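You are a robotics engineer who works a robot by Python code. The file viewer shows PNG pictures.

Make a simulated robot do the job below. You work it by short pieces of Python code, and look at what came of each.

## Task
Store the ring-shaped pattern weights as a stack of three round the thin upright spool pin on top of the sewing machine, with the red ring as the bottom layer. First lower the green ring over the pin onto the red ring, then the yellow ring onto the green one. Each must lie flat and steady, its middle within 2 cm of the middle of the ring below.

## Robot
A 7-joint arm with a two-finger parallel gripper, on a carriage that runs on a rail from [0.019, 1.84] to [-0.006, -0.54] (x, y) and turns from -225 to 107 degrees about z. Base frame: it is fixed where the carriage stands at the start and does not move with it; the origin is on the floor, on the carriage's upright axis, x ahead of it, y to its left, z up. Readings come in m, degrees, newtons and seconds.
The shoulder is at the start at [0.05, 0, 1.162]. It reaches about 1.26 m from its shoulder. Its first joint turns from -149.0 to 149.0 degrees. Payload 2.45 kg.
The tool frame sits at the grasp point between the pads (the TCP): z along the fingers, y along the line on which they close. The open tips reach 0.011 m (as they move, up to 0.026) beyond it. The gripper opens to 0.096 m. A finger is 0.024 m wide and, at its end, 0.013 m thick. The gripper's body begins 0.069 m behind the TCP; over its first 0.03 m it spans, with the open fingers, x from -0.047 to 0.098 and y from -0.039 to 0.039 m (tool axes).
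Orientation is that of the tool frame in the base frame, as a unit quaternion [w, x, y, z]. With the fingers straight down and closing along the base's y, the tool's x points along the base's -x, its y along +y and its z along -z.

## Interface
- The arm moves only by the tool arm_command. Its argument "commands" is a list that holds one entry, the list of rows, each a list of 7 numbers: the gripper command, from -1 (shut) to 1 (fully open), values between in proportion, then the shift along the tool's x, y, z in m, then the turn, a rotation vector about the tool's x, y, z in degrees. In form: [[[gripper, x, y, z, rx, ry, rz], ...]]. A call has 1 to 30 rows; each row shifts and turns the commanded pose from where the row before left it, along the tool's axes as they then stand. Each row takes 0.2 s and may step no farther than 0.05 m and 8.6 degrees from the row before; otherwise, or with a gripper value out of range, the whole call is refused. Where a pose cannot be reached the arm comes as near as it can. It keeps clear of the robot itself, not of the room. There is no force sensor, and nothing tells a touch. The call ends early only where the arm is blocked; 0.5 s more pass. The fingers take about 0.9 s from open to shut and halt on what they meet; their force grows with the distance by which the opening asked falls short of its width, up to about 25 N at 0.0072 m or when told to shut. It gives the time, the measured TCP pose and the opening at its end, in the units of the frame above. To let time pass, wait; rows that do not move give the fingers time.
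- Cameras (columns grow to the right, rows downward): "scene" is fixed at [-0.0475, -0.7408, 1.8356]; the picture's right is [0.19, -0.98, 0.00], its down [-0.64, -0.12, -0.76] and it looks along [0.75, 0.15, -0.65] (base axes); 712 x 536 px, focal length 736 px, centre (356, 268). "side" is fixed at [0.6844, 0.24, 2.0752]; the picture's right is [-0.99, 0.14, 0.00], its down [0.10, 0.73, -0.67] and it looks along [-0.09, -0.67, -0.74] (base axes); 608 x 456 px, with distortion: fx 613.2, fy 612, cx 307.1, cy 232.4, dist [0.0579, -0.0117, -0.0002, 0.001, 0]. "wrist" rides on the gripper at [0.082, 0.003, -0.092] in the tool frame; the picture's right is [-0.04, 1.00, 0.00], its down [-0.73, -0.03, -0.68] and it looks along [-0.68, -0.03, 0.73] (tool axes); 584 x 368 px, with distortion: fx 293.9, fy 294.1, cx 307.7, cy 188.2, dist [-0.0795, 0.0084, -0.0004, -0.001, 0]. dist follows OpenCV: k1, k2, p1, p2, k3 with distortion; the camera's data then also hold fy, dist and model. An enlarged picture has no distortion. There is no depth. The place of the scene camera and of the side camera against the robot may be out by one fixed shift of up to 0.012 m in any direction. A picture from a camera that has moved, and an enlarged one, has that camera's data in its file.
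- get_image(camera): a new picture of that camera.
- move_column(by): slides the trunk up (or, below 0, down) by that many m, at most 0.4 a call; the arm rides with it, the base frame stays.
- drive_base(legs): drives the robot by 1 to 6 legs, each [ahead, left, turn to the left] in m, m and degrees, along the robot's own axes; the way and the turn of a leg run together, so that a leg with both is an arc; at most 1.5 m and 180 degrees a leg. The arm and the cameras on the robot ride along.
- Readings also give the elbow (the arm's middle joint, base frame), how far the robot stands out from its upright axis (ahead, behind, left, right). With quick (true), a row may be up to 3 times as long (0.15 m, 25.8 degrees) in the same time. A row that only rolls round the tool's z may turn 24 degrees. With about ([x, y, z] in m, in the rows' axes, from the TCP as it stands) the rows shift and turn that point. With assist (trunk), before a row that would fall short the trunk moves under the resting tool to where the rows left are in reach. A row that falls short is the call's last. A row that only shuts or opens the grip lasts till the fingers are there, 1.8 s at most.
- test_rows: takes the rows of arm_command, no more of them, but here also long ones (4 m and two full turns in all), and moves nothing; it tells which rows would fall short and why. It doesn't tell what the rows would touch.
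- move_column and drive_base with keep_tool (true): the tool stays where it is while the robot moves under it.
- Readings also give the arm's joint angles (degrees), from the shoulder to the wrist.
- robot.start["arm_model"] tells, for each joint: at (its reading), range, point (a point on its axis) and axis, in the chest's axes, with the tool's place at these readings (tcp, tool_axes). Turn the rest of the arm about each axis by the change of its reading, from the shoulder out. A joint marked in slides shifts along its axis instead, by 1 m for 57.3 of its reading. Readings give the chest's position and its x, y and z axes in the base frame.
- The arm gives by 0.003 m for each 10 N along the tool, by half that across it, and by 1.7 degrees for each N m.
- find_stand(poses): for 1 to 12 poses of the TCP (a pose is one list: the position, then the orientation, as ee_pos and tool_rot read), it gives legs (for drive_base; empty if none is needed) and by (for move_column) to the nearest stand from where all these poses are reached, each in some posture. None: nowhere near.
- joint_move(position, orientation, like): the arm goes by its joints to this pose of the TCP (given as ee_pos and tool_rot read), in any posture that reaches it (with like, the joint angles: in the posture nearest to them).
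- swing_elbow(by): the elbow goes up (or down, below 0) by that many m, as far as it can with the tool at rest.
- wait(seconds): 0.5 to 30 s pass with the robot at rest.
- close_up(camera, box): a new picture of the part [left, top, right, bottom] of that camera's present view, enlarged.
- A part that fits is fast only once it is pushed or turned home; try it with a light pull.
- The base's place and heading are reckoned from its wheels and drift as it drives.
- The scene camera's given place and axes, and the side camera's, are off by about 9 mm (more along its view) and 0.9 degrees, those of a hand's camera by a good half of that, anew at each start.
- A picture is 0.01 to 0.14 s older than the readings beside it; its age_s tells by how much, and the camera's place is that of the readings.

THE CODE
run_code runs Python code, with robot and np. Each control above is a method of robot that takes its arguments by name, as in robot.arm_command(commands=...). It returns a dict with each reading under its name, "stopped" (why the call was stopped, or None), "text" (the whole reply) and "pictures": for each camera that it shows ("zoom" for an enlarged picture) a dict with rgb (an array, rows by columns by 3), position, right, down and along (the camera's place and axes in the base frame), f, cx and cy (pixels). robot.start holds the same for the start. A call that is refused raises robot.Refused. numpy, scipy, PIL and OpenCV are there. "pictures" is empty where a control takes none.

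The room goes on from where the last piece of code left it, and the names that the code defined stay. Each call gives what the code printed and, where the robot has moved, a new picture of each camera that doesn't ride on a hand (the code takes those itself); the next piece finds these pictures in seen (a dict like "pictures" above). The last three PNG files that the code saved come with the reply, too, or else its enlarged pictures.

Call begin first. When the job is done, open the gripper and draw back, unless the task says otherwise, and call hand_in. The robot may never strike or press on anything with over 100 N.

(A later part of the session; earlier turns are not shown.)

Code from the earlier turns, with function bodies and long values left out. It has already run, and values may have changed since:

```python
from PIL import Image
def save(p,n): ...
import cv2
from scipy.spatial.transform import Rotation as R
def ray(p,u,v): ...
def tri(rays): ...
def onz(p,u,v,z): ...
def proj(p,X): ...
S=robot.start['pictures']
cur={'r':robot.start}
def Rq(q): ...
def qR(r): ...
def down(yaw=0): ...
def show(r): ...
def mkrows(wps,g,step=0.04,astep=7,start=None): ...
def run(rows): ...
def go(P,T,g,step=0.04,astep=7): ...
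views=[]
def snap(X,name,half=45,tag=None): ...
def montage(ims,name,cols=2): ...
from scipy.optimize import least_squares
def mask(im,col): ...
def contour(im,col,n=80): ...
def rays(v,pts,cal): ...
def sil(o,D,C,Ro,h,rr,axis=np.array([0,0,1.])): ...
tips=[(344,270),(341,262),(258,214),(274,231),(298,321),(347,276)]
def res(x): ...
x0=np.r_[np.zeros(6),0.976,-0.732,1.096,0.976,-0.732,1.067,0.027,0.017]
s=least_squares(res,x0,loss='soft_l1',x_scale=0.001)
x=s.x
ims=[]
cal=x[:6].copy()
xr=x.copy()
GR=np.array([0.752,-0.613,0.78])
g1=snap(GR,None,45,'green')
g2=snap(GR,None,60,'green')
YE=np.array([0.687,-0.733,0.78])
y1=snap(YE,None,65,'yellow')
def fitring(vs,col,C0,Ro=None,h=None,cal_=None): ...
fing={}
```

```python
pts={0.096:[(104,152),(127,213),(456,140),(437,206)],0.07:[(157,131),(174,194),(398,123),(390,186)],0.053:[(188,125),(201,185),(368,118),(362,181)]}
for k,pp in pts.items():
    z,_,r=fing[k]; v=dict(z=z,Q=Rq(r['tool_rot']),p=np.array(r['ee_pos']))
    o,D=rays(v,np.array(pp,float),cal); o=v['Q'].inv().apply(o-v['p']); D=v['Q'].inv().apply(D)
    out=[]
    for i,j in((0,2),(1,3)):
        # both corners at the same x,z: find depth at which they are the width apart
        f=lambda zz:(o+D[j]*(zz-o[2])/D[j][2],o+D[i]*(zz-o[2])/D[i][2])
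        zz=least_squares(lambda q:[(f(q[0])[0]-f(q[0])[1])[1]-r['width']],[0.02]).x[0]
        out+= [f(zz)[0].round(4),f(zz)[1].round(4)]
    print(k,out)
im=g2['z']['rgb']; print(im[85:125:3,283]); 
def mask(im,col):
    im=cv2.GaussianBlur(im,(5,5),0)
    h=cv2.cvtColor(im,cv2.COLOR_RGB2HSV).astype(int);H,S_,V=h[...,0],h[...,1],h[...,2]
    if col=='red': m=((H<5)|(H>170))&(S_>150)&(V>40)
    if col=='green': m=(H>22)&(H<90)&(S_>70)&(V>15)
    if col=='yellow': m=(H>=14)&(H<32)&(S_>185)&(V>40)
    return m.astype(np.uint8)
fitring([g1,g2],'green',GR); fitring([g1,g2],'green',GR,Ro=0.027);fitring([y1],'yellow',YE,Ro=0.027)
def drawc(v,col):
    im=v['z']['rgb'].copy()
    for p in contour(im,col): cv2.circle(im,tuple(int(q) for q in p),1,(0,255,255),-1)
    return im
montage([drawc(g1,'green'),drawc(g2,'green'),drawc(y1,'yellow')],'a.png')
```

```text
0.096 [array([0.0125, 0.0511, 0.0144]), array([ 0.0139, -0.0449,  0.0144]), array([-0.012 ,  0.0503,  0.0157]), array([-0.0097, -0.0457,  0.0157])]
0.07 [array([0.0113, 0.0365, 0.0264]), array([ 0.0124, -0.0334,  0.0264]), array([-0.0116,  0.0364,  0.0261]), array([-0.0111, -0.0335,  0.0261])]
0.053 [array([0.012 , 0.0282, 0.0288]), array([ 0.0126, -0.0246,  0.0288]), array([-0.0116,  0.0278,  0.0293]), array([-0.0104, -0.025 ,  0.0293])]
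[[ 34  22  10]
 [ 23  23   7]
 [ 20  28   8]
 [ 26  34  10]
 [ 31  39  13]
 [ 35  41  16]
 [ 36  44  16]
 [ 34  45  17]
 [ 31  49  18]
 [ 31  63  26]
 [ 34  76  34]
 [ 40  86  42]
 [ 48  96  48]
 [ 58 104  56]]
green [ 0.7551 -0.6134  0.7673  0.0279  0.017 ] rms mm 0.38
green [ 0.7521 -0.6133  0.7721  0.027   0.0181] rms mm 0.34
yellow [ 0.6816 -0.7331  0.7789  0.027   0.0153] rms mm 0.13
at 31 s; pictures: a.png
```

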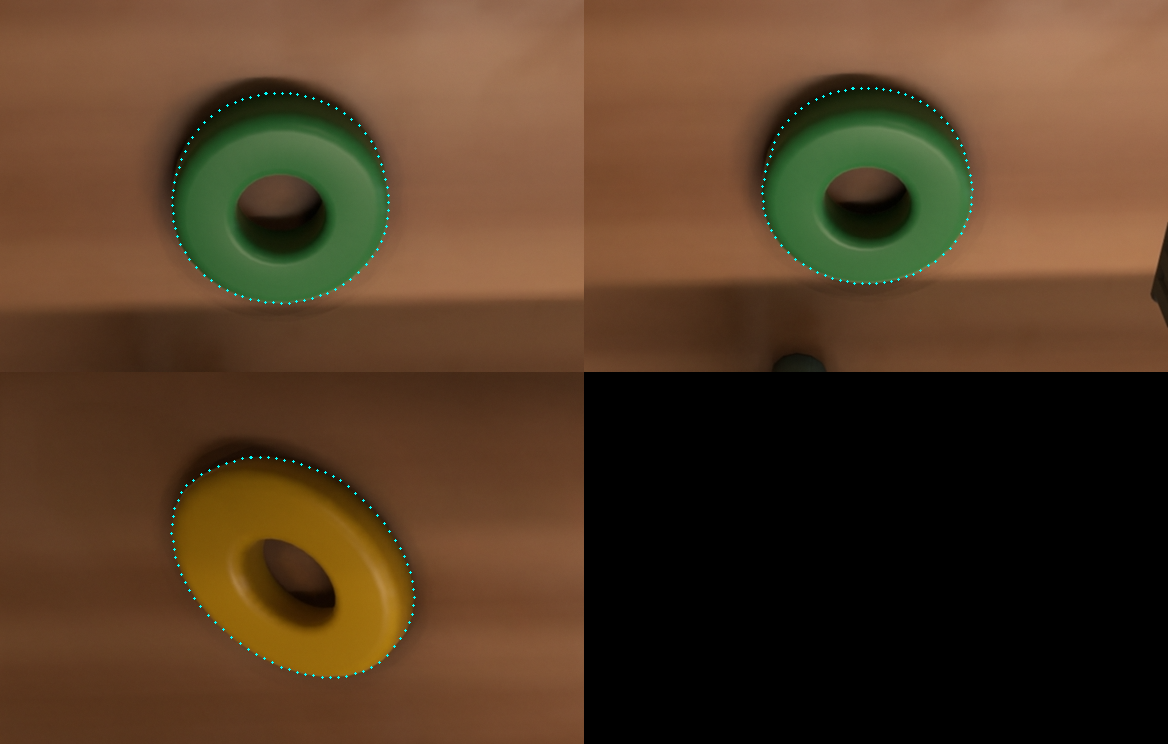

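```python
run([[1,0,0,0,0,0,0]])
go([0.66,-0.613,0.83],down(),1); g3=snap(GR,None,60,'green')
go([0.748,-0.613,0.835],down(),1); g4=snap(GR,None,70,'green')
xg=fitring([g1,g2,g3,g4],'green',GR); fitring([g1,g2,g3,g4],'green',GR,Ro=0.027)
for v in (g1,g2,g3,g4): fitring([v],'green',GR,Ro=xg[3],h=0.016)
montage([g3['w']['rgb'],drawc(g3,'green'),g4['w']['rgb'],drawc(g4,'green')],'a.png')
```

```text
{'stopped': None, 'time_s': 31.9, 'ee_pos': [0.6999, -0.6155, 0.8803], 'tool_rot': [-0.002, -0.002, 1.0, -0.001], 'width': 0.0959, 'joint angles': [10.0, 84.3, 6.0, 6.0, -0.1, -84.5, -10.1], 'robot x, y, heading': [-0.0081, -0.5014, -0.1], 'chest position': [-0.0052, -0.5014, 1.1627]}
{'stopped': None, 'time_s': 32.8, 'ee_pos': [0.6604, -0.6123, 0.829], 'tool_rot': [-0.002, 0.002, 1.0, 0.004], 'width': 0.0959, 'joint angles': [10.5, 79.5, 5.1, 5.1, 0.4, -79.8, -10.2], 'robot x, y, heading': [-0.0081, -0.5014, -0.1], 'chest position': [-0.0052, -0.5014, 1.1627]}
{'stopped': None, 'time_s': 33.9, 'ee_pos': [0.7495, -0.612, 0.8358], 'tool_rot': [0.001, -0.003, 1.0, 0.0], 'width': 0.0959, 'joint angles': [9.2, 81.2, 7.5, 7.5, 0.0, -81.1, -9.3], 'robot x, y, heading': [-0.0081, -0.5014, -0.1], 'chest position': [-0.0053, -0.5015, 1.1627]}
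green [ 0.7463 -0.6128  0.7824  0.0268  0.0147] rms mm 0.83
green [ 0.7465 -0.6128  0.7821  0.027   0.0142] rms mm 0.84
green [ 0.7495 -0.6138  0.7773  0.027   0.016 ] rms mm 0.1
green [ 0.7486 -0.6124  0.7771  0.027   0.016 ] rms mm 0.1
green [ 0.7526 -0.6146  0.7761  0.027   0.016 ] rms mm 0.16
green [ 0.804  -0.5694  0.7728  0.027   0.016 ] rms mm 0.55
at 34 s; pictures: scene, side, a.png
```

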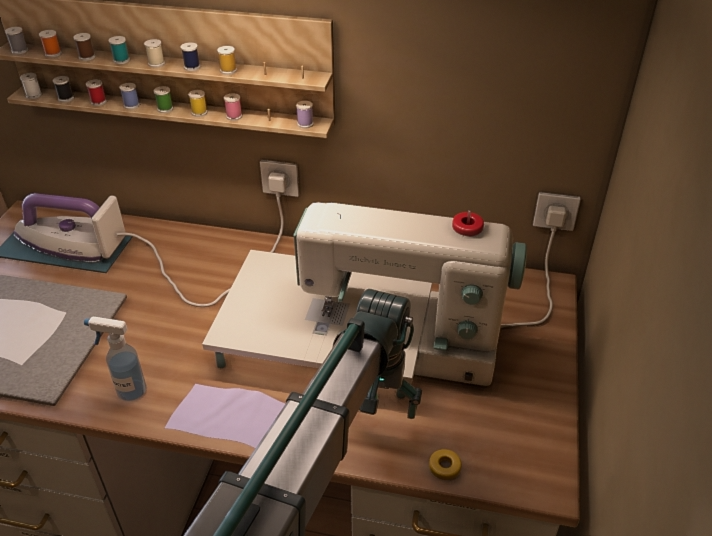

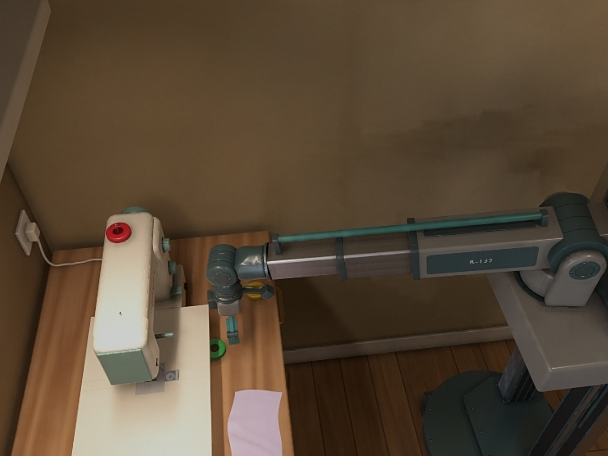

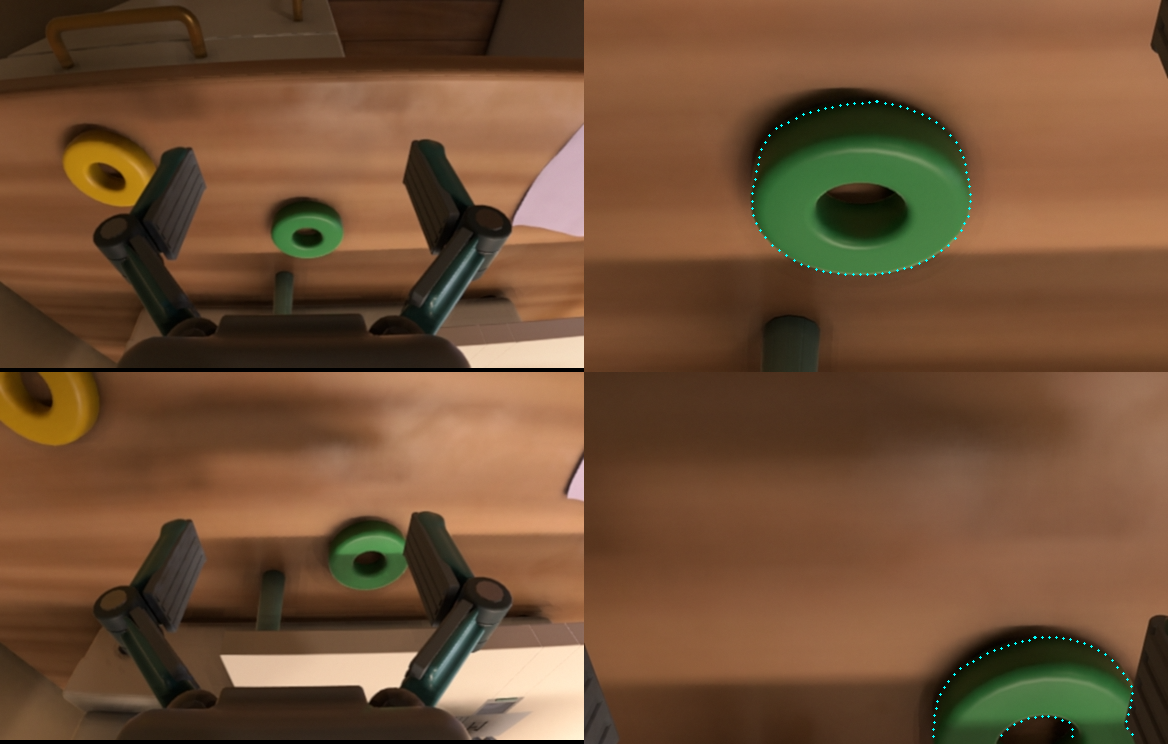

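```python
GR=np.array([0.80,-0.57,0.777])
g5=snap(GR,None,60,'green')
zs=robot.close_up(camera='side',box=[170,290,290,380])['pictures']['zoom']
go([0.72,-0.57,0.87],down(),1); g6=snap(GR,None,60,'green')
go([0.70,-0.57,0.93],down(),1); g7=snap(GR,None,50,'green')
for v in (g6,g7): fitring([v],'green',GR,Ro=0.027,h=0.016)
fitring([g6,g7],'green',GR,Ro=0.027,h=0.016)
montage([g5['w']['rgb'],zs['rgb'],g6['w']['rgb'],drawc(g6,'green'),g7['w']['rgb'],drawc(g7,'green')],'a.png')
```

```text
{'stopped': None, 'time_s': 35.0, 'ee_pos': [0.7199, -0.5703, 0.8684], 'tool_rot': [0.001, 0.002, 1.0, 0.0], 'width': 0.0959, 'joint angles': [6.0, 83.6, 6.4, 6.4, 0.0, -83.4, -5.6], 'robot x, y, heading': [-0.0081, -0.5014, -0.1], 'chest position': [-0.0052, -0.5014, 1.1627]}
{'stopped': None, 'time_s': 36.0, 'ee_pos': [0.699, -0.5697, 0.9306], 'tool_rot': [0.0, 0.002, 1.0, -0.001], 'width': 0.0959, 'joint angles': [6.1, 88.8, 5.7, 5.7, -0.1, -88.8, -5.8], 'robot x, y, heading': [-0.0081, -0.5014, -0.1], 'chest position': [-0.0051, -0.5014, 1.1627]}
green [ 0.8048 -0.5688  0.7756  0.027   0.016 ] rms mm 0.18
green [ 0.8021 -0.569   0.7732  0.027   0.016 ] rms mm 0.15
green [ 0.799  -0.5687  0.7798  0.027   0.016 ] rms mm 0.68
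at 36 s; pictures: scene, side, a.png
```

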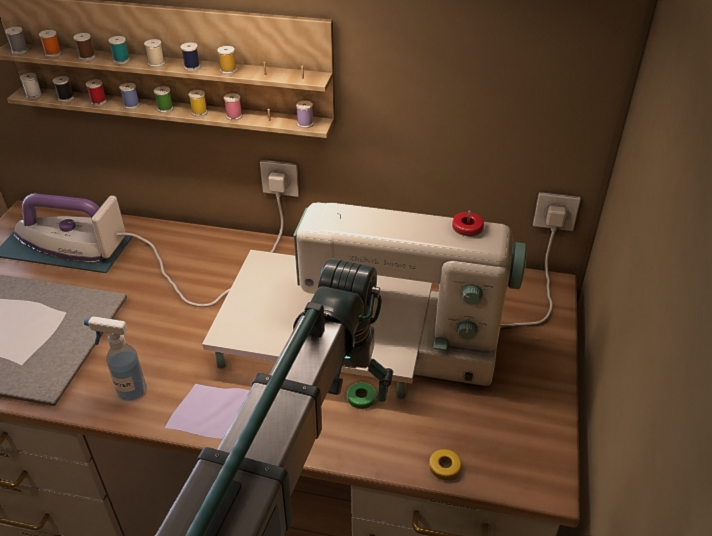

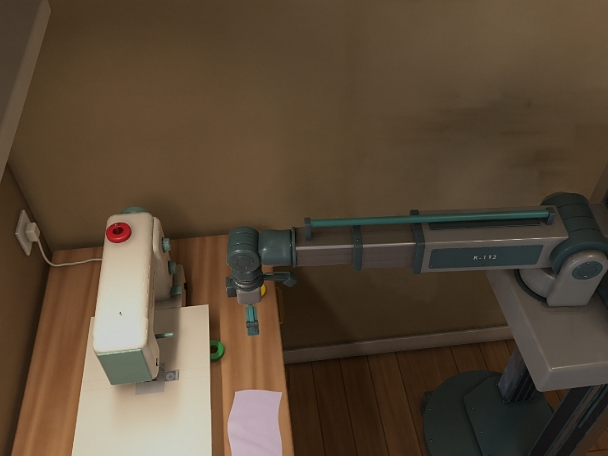

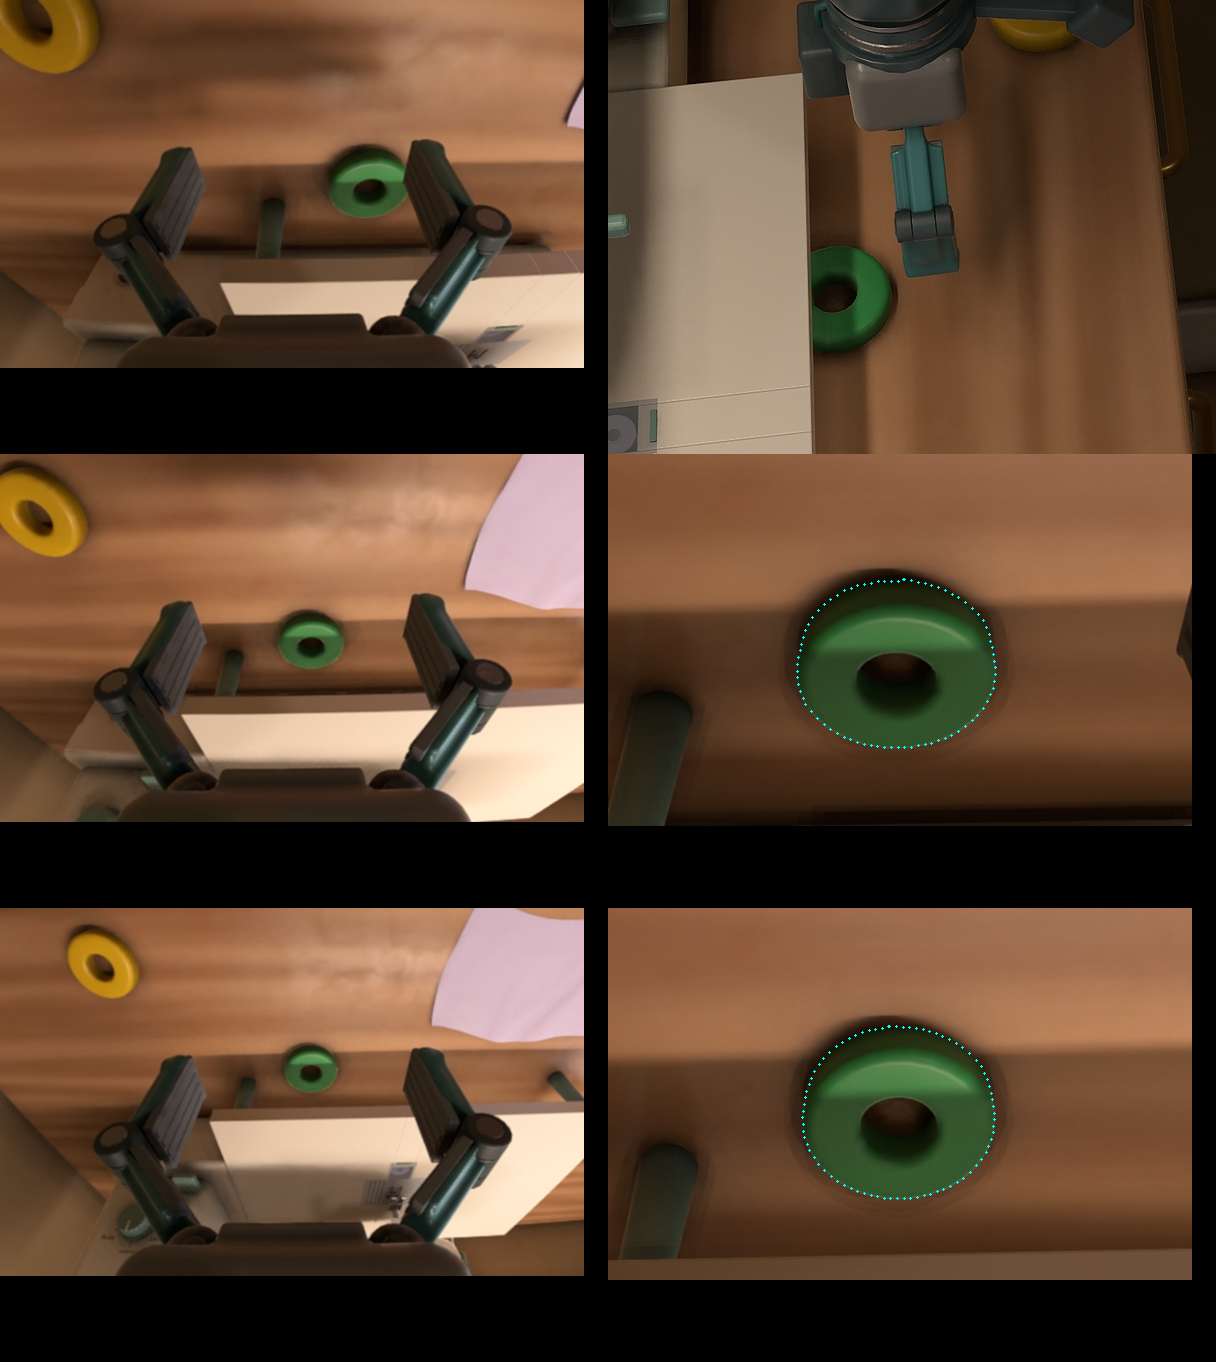

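```python
def wray(v,u,vv,key='w'):
    o,d=ray(v[key],u+.5,vv+.5); Q=v['Q']
    return o+Q.apply(cal[:3]),(Q*R.from_rotvec(cal[3:6])*Q.inv()).apply(d)
print('top corner',tri([wray(g5,220,283),wray(g6,181,260),wray(g7,210,213),wray(g2,253,262),wray(g1,267,211)]))
for v,p in((g7,(583,202)),(g7,(330,210)),(g6,(583,247)),(g6,(330,256))):
    o,d=wray(v,*p); print('edge',(o+d*(0.846-o[2])/d[2]).round(4))
print('leg foot front',tri([wray(g7,60,236,'z'),wray(g6,53,238,'z'),wray(g3,207,317,'z')]))
print(fitring([g1,g2,g3],'green',[0.75,-0.613,0.777],h=0.016))
print(fitring([g6,g7],'green',GR,h=0.016))
```

```text
top corner (array([ 0.79704111, -0.65594919,  0.85020278]), [np.float64(0.0011128909908866991), np.float64(0.0002840610573547102), np.float64(0.0016056726666672798), np.float64(0.0009473271872764914), np.float64(0.0016088139867497767)])
edge [ 0.8065 -0.3196  0.846 ]
edge [ 0.8012 -0.5525  0.846 ]
edge [ 0.8102 -0.3738  0.846 ]
edge [ 0.8039 -0.5564  0.846 ]
leg foot front (array([ 0.80896309, -0.63739369,  0.77494706]), [np.float64(0.001538165802996655), np.float64(0.0015509856372060734), np.float64(0.0011851983010176205)])
green [ 0.7475 -0.6136  0.7801  0.0264  0.016 ] rms mm 0.51
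[ 0.74749536 -0.6135763   0.78012712  0.02636733  0.016     ]
green [ 0.7826 -0.5681  0.7995  0.0236  0.016 ] rms mm 0.3
[ 0.78259703 -0.56805619  0.79949891  0.02359889  0.016     ]
at 36 s; pictures: none, as the robot has not moved
```

```python
TILT=28
def tilt(t,yaw=0): return R.from_euler('z',yaw,degrees=True)*R.from_euler('y',-t,degrees=True)*down()
T=tilt(TILT); ax=T.apply([0,0,1]); print(ax)
G=lambda w:w/0.048-1
tip=np.array([0.803,-0.569,0.777])
go(tip-ax*(0.027+0.09),T,G(0.078)); g8=snap(GR,None,60,'green')
go(tip-ax*(0.027+0.045),T,G(0.078)); g9=snap(GR,None,70,'green')
for v in (g8,g9): fitring([v],'green',GR,Ro=0.027,h=0.016)
zs=robot.close_up(camera='side',box=[170,280,310,385])['pictures']['zoom']
montage([g8['w']['rgb'],drawc(g8,'green'),g9['w']['rgb'],drawc(g9,'green'),zs['rgb']],'a.png')
```

```text
[ 0.46947156  0.         -0.88294759]
{'stopped': None, 'time_s': 37.6, 'ee_pos': [0.7492, -0.5685, 0.8808], 'tool_rot': [0.24, -0.001, 0.971, -0.002], 'width': 0.0779, 'joint angles': [6.6, 81.6, 4.4, 4.4, 3.6, -54.0, -8.0], 'robot x, y, heading': [-0.0081, -0.5014, -0.1], 'chest position': [-0.0053, -0.5014, 1.1627]}
{'stopped': None, 'time_s': 38.5, 'ee_pos': [0.7683, -0.5699, 0.8403], 'tool_rot': [0.244, -0.001, 0.97, 0.0], 'width': 0.0779, 'joint angles': [6.5, 78.2, 5.1, 5.1, 4.0, -50.1, -8.3], 'robot x, y, heading': [-0.0081, -0.5014, -0.1], 'chest position': [-0.0051, -0.5014, 1.1627]}
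green [ 0.8065 -0.5672  0.7767  0.027   0.016 ] rms mm 0.18
green [ 0.8101 -0.5667  0.7762  0.027   0.016 ] rms mm 0.21
at 38 s; pictures: scene, side, a.png
```

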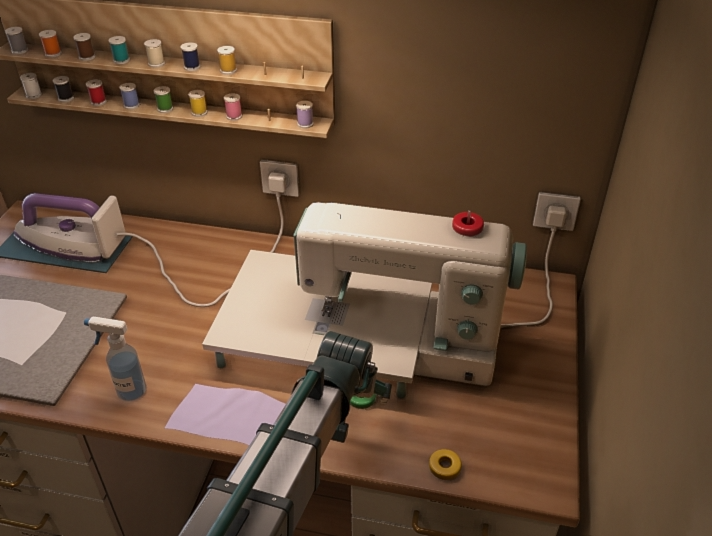

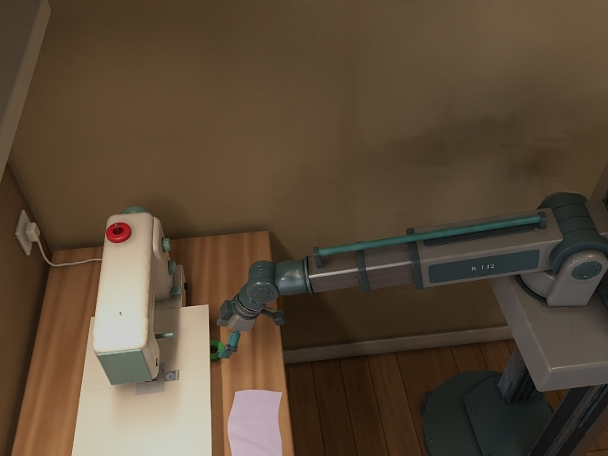

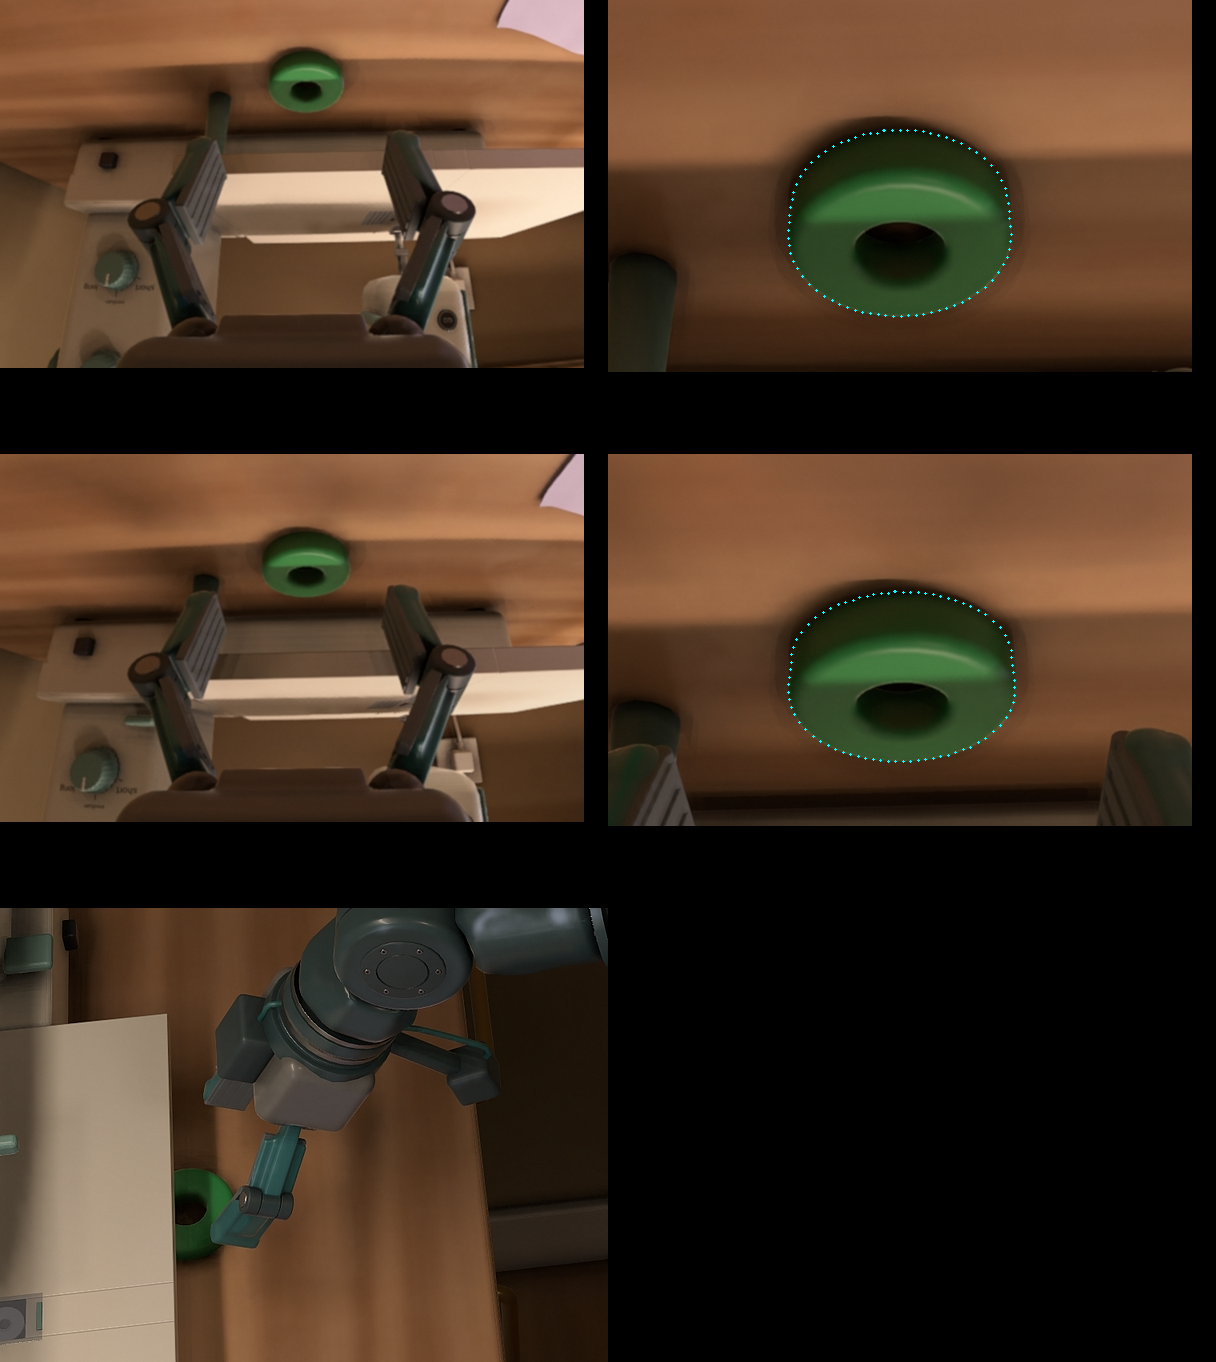

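```python
for v in (g1,g2,g3,g6,g7,g8,g9): v['c']=contour(v['z']['rgb'],'green',50)
def res(x):
    c=x[:6];out=[c[:3]/0.004,c[3:]/0.008]
    for v in views[:6]:
        o,D=rays(v,v['tip'],c); out.append(np.cross(x[6:9]-o,D[0])/0.0008)
        o,D=rays(v,v['c'],c); out.append(np.clip(sil(o,D,x[9:12],x[12],x[13],0.004),-.002,1)/0.004)
    for vs,C in(((g1,g2,g3),x[14:17]),((g6,g7,g8,g9),x[17:20])):
        for v in vs:
            o,D=rays(v,v['c'],c); out.append(sil(o,D,C,x[20],x[21],0.004)/0.003)
    out.append([(x[16]-x[19])/0.0005])
    return np.concatenate(out)
x0=np.r_[xr,0.75,-0.613,0.777,0.803,-0.568,0.777,0.027,0.016]
s=least_squares(res,x0,loss='soft_l1',x_scale=0.001); x=s.x
np.set_printoptions(suppress=True,linewidth=150)
print(np.round(x[:3],4),np.degrees(x[3:6]).round(2),'\n',x[6:14].round(4),'\n',x[14:].round(4))
print('sd',np.sqrt(np.diag(np.linalg.inv(s.jac.T@s.jac))).round(4))
cal2=x[:6].copy(); x2=x.copy()
for v in (g1,g2,g3,g6,g7,g8,g9): fitring([v],'green',x[14:17] if v['tag']=='green' and any(v is q for q in (g1,g2,g3)) else x[17:20],Ro=x[20],h=x[21],cal_=cal2)
def fingers(cal):
  for k,pp in pts.items():
    z,_,r=fing[k]; v=dict(z=z,Q=Rq(r['tool_rot']),p=np.array(r['ee_pos']))
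    o,D=rays(v,np.array(pp,float),cal); o=v['Q'].inv().apply(o-v['p']); D=v['Q'].inv().apply(D)
    out=[]
    for i,j in((0,2),(1,3)):
        f=lambda zz:(o+D[j]*(zz-o[2])/D[j][2],o+D[i]*(zz-o[2])/D[i][2])
        zz=least_squares(lambda q:[(f(q[0])[0]-f(q[0])[1])[1]-r['width']],[0.02]).x[0]
        out+= [f(zz)[0].round(4),f(zz)[1].round(4)]
    print(k,out)
fingers(cal2)
```

```text
[ 0.0018  0.003  -0.0042] [-0.12  0.38  0.18] 
 [ 0.9739 -0.7203  1.1015  0.974  -0.7204  1.0725  0.0265  0.016 ] 
 [ 0.7479 -0.6132  0.787   0.7993 -0.5678  0.787   0.0265  0.0145]
sd [0.0013 0.0009 0.002  0.0046 0.0061 0.0045 0.0005 0.0005 0.0028 0.0004 0.0004 0.003  0.0005 0.0017 0.0021 0.0005 0.0018 0.0023 0.0005 0.0018 0.0004
 0.0011]
green [ 0.7477 -0.6135  0.7893  0.027   0.016 ] rms mm 0.11
green [ 0.7465 -0.6123  0.7876  0.027   0.016 ] rms mm 0.14
green [ 0.7482 -0.614   0.7864  0.027   0.016 ] rms mm 0.12
green [ 0.8003 -0.5683  0.7876  0.027   0.016 ] rms mm 0.09
green [ 0.7979 -0.5682  0.787   0.027   0.016 ] rms mm 0.08
green [ 0.7991 -0.5676  0.787   0.027   0.016 ] rms mm 0.07
green [ 0.8026 -0.5671  0.7852  0.027   0.016 ] rms mm 0.08
0.096 [array([0.0127, 0.0504, 0.0094]), array([ 0.013 , -0.0456,  0.0094]), array([-0.0119,  0.0499,  0.0105]), array([-0.0106, -0.0461,  0.0105])]
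0.07 [array([0.0112, 0.0358, 0.0214]), array([ 0.0116, -0.0341,  0.0214]), array([-0.0117,  0.0359,  0.0209]), array([-0.0119, -0.034 ,  0.0209])]
0.053 [array([0.0118, 0.0275, 0.0237]), array([ 0.0118, -0.0253,  0.0237]), array([-0.0118,  0.0274,  0.0241]), array([-0.0111, -0.0254,  0.0241])]
at 38 s; pictures: none, as the robot has not moved
```

```python
cal=cal2.copy(); Ro,Hh=0.0265,0.015
print('top corner',tri([wray(g5,220,283),wray(g6,181,260),wray(g7,210,213),wray(g2,253,262),wray(g1,267,211)]))
print('bottom corner',tri([wray(g6,184,243),wray(g7,213,201),wray(g2,255,249),wray(g1,267,202),wray(g5,225,258)]))
print('leg foot front',tri([wray(g7,60,236,'z'),wray(g6,53,238,'z'),wray(g3,207,317,'z')]))
# edge as a line along y: intersect rays in the x-z plane
def xz(rs):
    A=[];b=[]
    for o,d in rs:
        n=np.array([-d[2],d[0]]);n/=np.linalg.norm(n);A.append(n);b.append(n@o[[0,2]])
    return np.linalg.lstsq(np.array(A),np.array(b),rcond=None)[0]
print('top',xz([wray(g7,310,210),wray(g6,310,257),wray(g8,310,172),wray(g9,310,677-454)]))
print('bottom',xz([wray(g7,310,198),wray(g6,310,241),wray(g8,310,152),wray(g9,310,652-454)]))
montage([cv2.resize(v['w']['rgb'],None,fx=2,fy=2) for v in (g8,g9)],'a.png',1)
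```

```text
top corner (array([ 0.79944434, -0.65595119,  0.85527256]), [np.float64(0.00038390621112596816), np.float64(0.0003873384548052714), np.float64(0.0012767662402304622), np.float64(0.0010302659165534955), np.float64(0.0016281623573304502)])
bottom corner (array([ 0.79871932, -0.65651421,  0.84230648]), [np.float64(0.001200101049168175), np.float64(0.002052198580759214), np.float64(0.0010420121220291075), np.float64(0.0028673719399825133), np.float64(0.001394764226298375)])
leg foot front (array([ 0.81121253, -0.63679427,  0.7806757 ]), [np.float64(0.0012786034320806927), np.float64(0.0012398905883501204), np.float64(0.0009143570440178192)])
top [0.80051427 0.85373028]
bottom [0.79961833 0.84044247]
at 38 s; pictures: a.png
```

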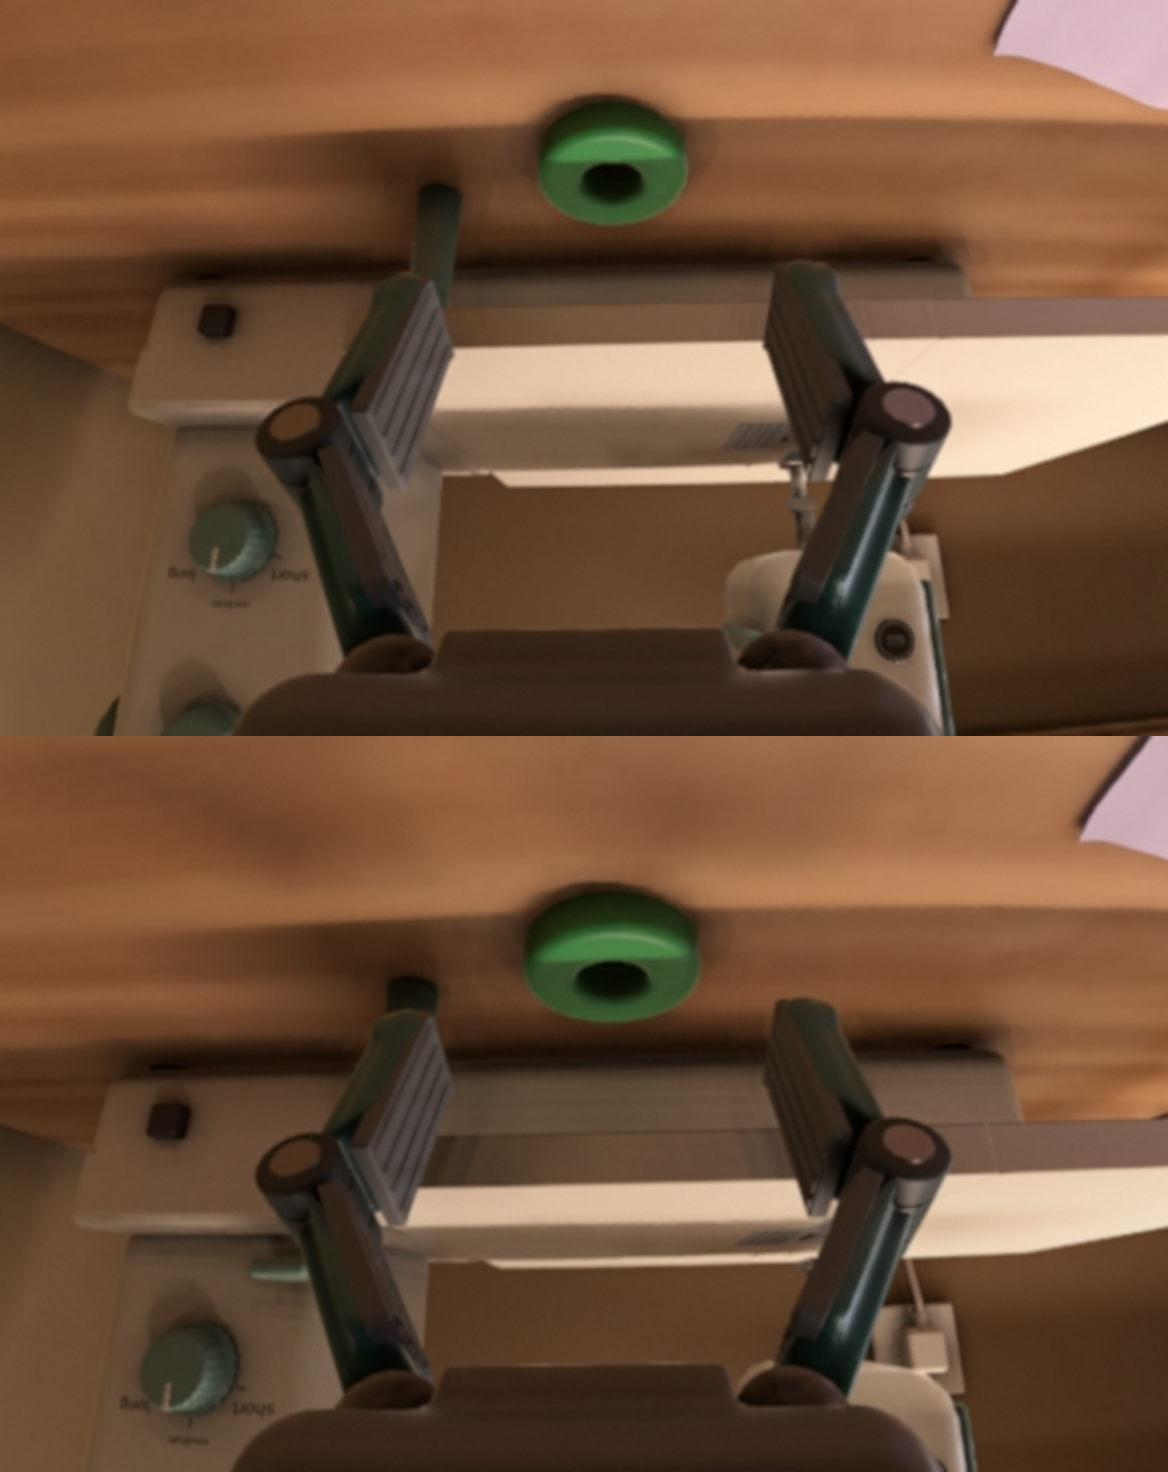

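```python
tip=np.array([0.805,-0.5675,0.7868]); Pg=tip-0.025*ax
go(Pg-0.012*ax,T,G(0.074),step=0.012); go(Pg,T,G(0.074),step=0.005)
g10=snap(tip,None,100,'green')
zs=robot.close_up(camera='side',box=[180,300,280,375])['pictures']['zoom']
print(Pg)
montage([g10['w']['rgb'],g10['z']['rgb'],zs['rgb']],'a.png')
```

```text
{'stopped': None, 'time_s': 39.7, 'ee_pos': [0.7866, -0.5658, 0.8192], 'tool_rot': [0.241, -0.002, 0.97, -0.001], 'width': 0.074, 'joint angles': [6.0, 76.8, 5.8, 5.8, 3.6, -49.1, -7.7], 'robot x, y, heading': [-0.0081, -0.5014, -0.1], 'chest position': [-0.0051, -0.5015, 1.1627]}
{'stopped': None, 'time_s': 40.7, 'ee_pos': [0.7942, -0.5684, 0.8097], 'tool_rot': [0.241, -0.002, 0.97, -0.001], 'width': 0.074, 'joint angles': [6.1, 76.1, 6.1, 6.1, 3.8, -48.4, -7.9], 'robot x, y, heading': [-0.0081, -0.5014, -0.1], 'chest position': [-0.0052, -0.5014, 1.1627]}
[ 0.79326321 -0.5675      0.80887369]
at 41 s; pictures: scene, side, a.png
```

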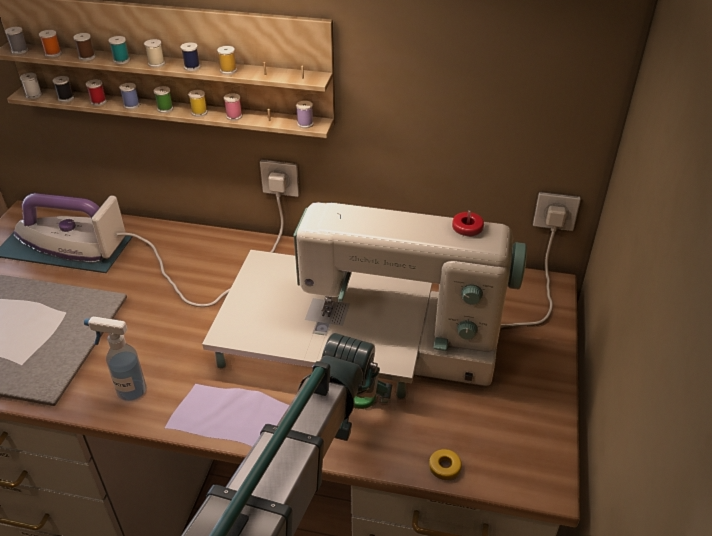

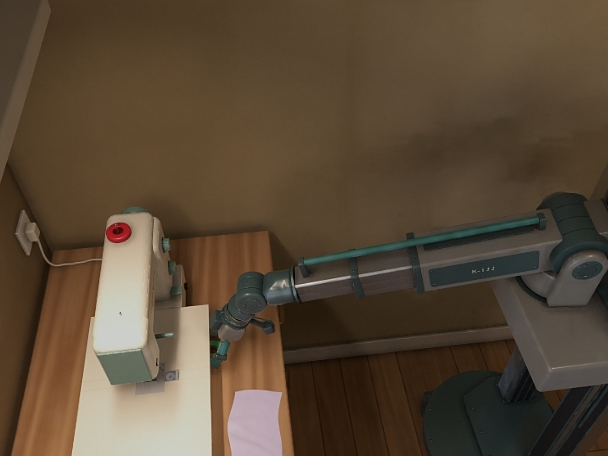

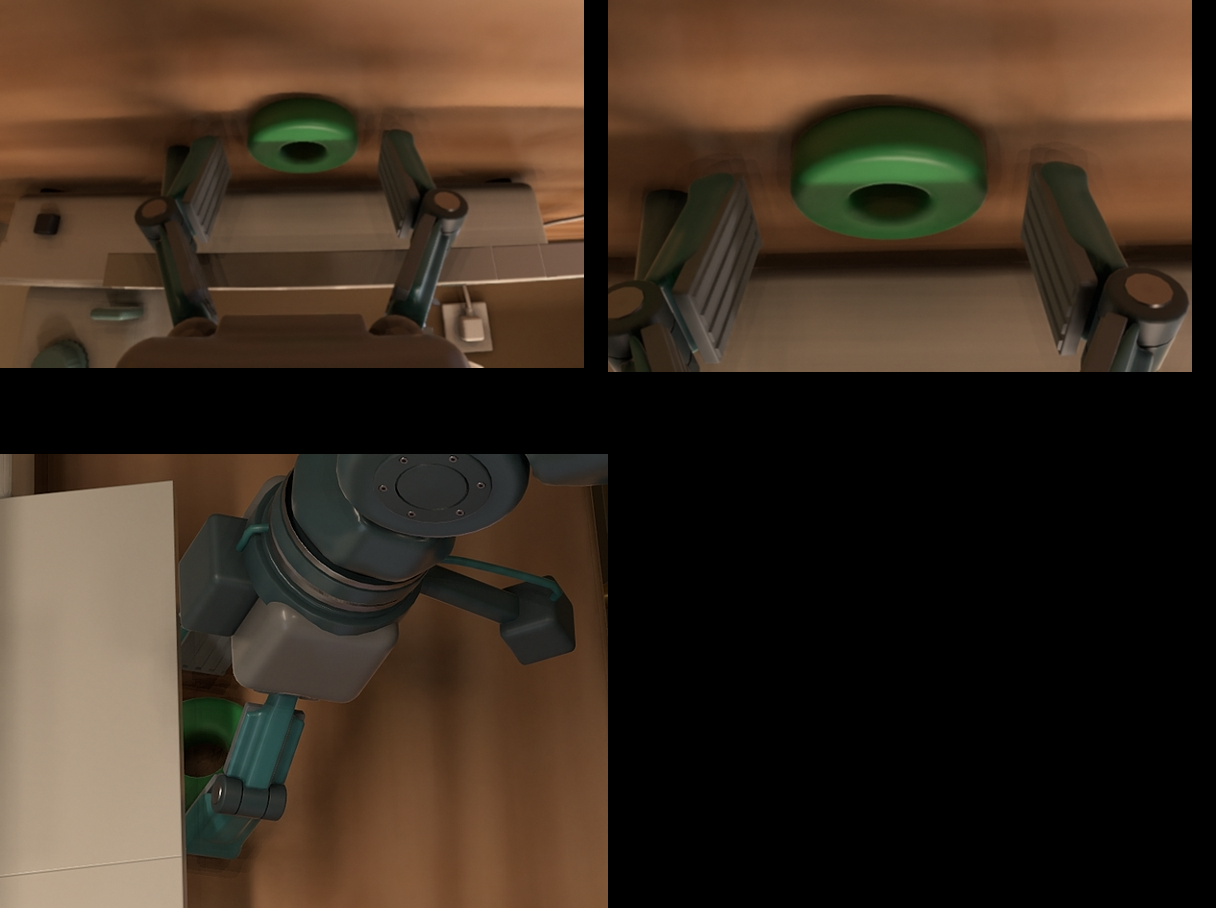

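```python
def mask(im,col):
    im=cv2.GaussianBlur(im,(5,5),0)
    h=cv2.cvtColor(im,cv2.COLOR_RGB2HSV).astype(int);H,S_,V=h[...,0],h[...,1],h[...,2]
    if col=='red': m=((H<5)|(H>170))&(S_>150)&(V>40)
    if col=='green': m=(H>22)&(H<90)&(S_>110)&(V>15)
    if col=='yellow': m=(H>=14)&(H<32)&(S_>185)&(V>40)
    return m.astype(np.uint8)
xx=fitring([g10],'green',[0.8,-0.568,0.787],Ro=Ro,h=Hh)
print('in tool',g10['Q'].inv().apply(xx[:3]-g10['p']))
for sx in(1,-1): print('corner',g10['p']+g10['Q'].apply([sx*0.012,0,0.0245]))
Image.fromarray(drawc(g10,'green')).save('a.png')
```

```text
green [ 0.8046 -0.5676  0.784   0.027   0.016 ] rms mm 0.3
in tool [0.00282852 0.00086775 0.02757187]
corner [ 0.79506191 -0.56847633  0.78243278]
corner [ 0.816271   -0.56837154  0.79366503]
at 41 s; pictures: a.png
```

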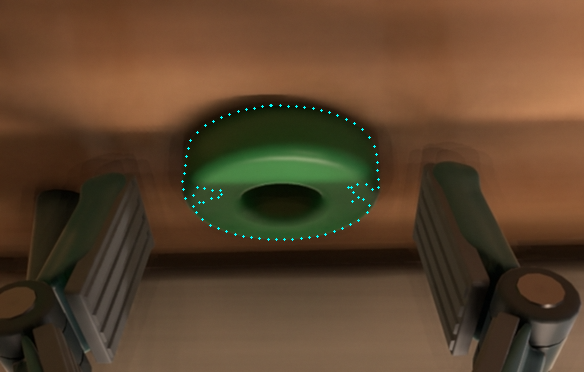

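```python
def rel(d,g,n=1):
    Q=Rq(cur['r']['tool_rot']); v=Q.inv().apply(np.array(d,float))/n
    return run([[float(g)]+[float(a) for a in v]+[0,0,0]]*n)
rel([0.001,0.0005,-0.002],G(0.074))
run([[G(0.06),0,0,0,0,0,0],[G(0.044),0,0,0,0,0,0],[G(0.044),0,0,0,0,0,0]])
g11=snap(tip,None,100,'green')
montage([g11['w']['rgb'],g11['z']['rgb']],'a.png')
```

```text
{'stopped': None, 'time_s': 41.3, 'ee_pos': [0.7943, -0.5683, 0.8077], 'tool_rot': [0.241, 0.004, 0.971, 0.003], 'width': 0.074, 'joint angles': [6.1, 76.0, 6.1, 6.1, 4.0, -48.4, -7.4], 'robot x, y, heading': [-0.0081, -0.5014, -0.1], 'chest position': [-0.0052, -0.5014, 1.1627]}
{'stopped': None, 'time_s': 42.6, 'ee_pos': [0.7943, -0.5684, 0.8079], 'tool_rot': [0.241, 0.001, 0.971, 0.005], 'width': 0.056, 'joint angles': [6.2, 76.0, 6.1, 6.1, 4.4, -48.4, -8.1], 'robot x, y, heading': [-0.0081, -0.5014, -0.1], 'chest position': [-0.0053, -0.5015, 1.1627]}
at 43 s; pictures: scene, side, a.png
```

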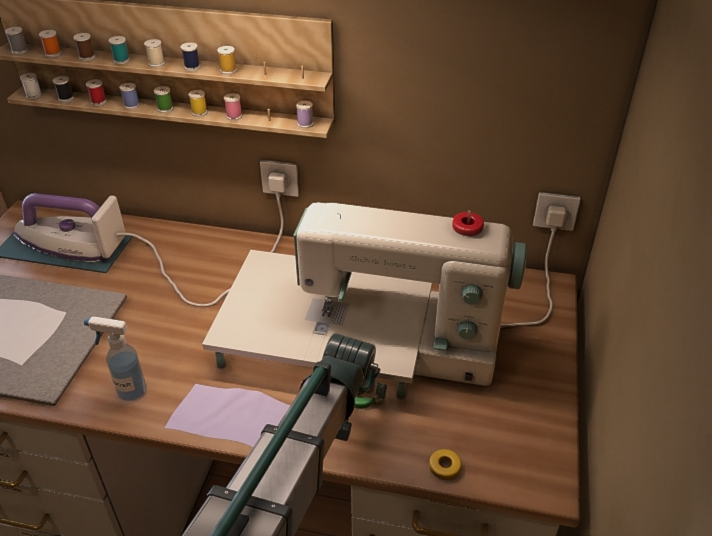

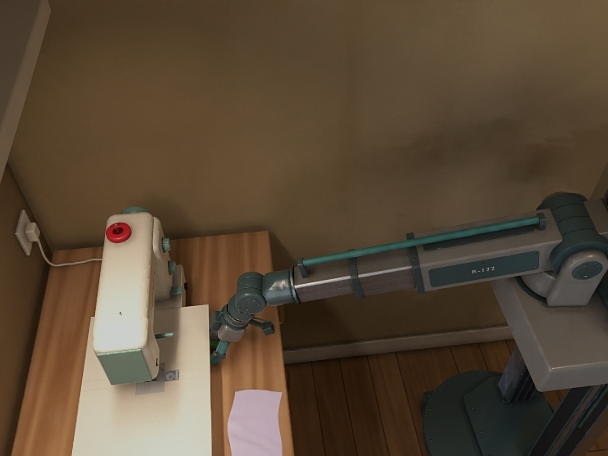

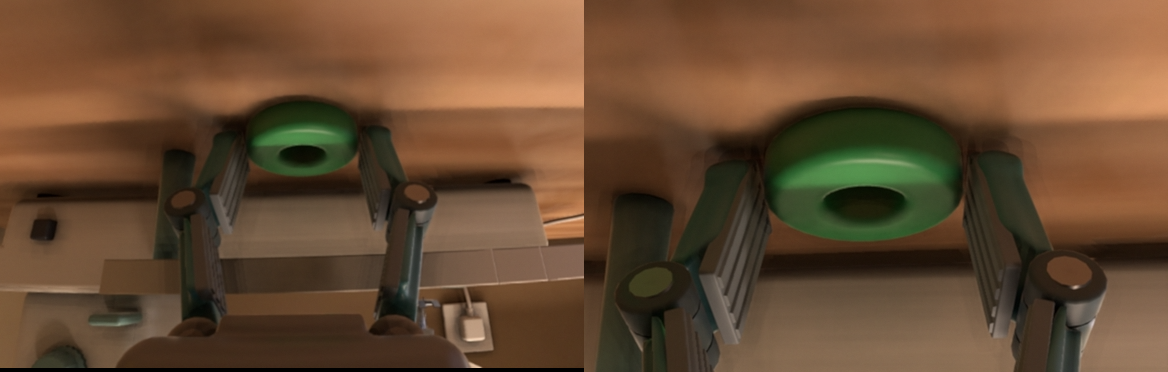

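```python
za=robot.close_up(camera='wrist',box=[215,85,395,195])['pictures']['zoom']
GC=G(0.044)
rel([-0.02,0,0.002],GC,4)
zb=robot.close_up(camera='wrist',box=[215,85,395,195])['pictures']['zoom']
montage([cv2.resize(z['rgb'],None,fx=2,fy=2) for z in (za,zb)],'a.png',1)
```

```text
{'stopped': None, 'time_s': 43.9, 'ee_pos': [0.7751, -0.5667, 0.8083], 'tool_rot': [0.24, 0.0, 0.971, 0.004], 'width': 0.056, 'joint angles': [6.4, 75.7, 5.6, 5.6, 4.5, -48.1, -8.4], 'robot x, y, heading': [-0.0081, -0.5014, -0.1], 'chest position': [-0.0052, -0.5014, 1.1627]}
at 44 s; pictures: scene, side, a.png
```

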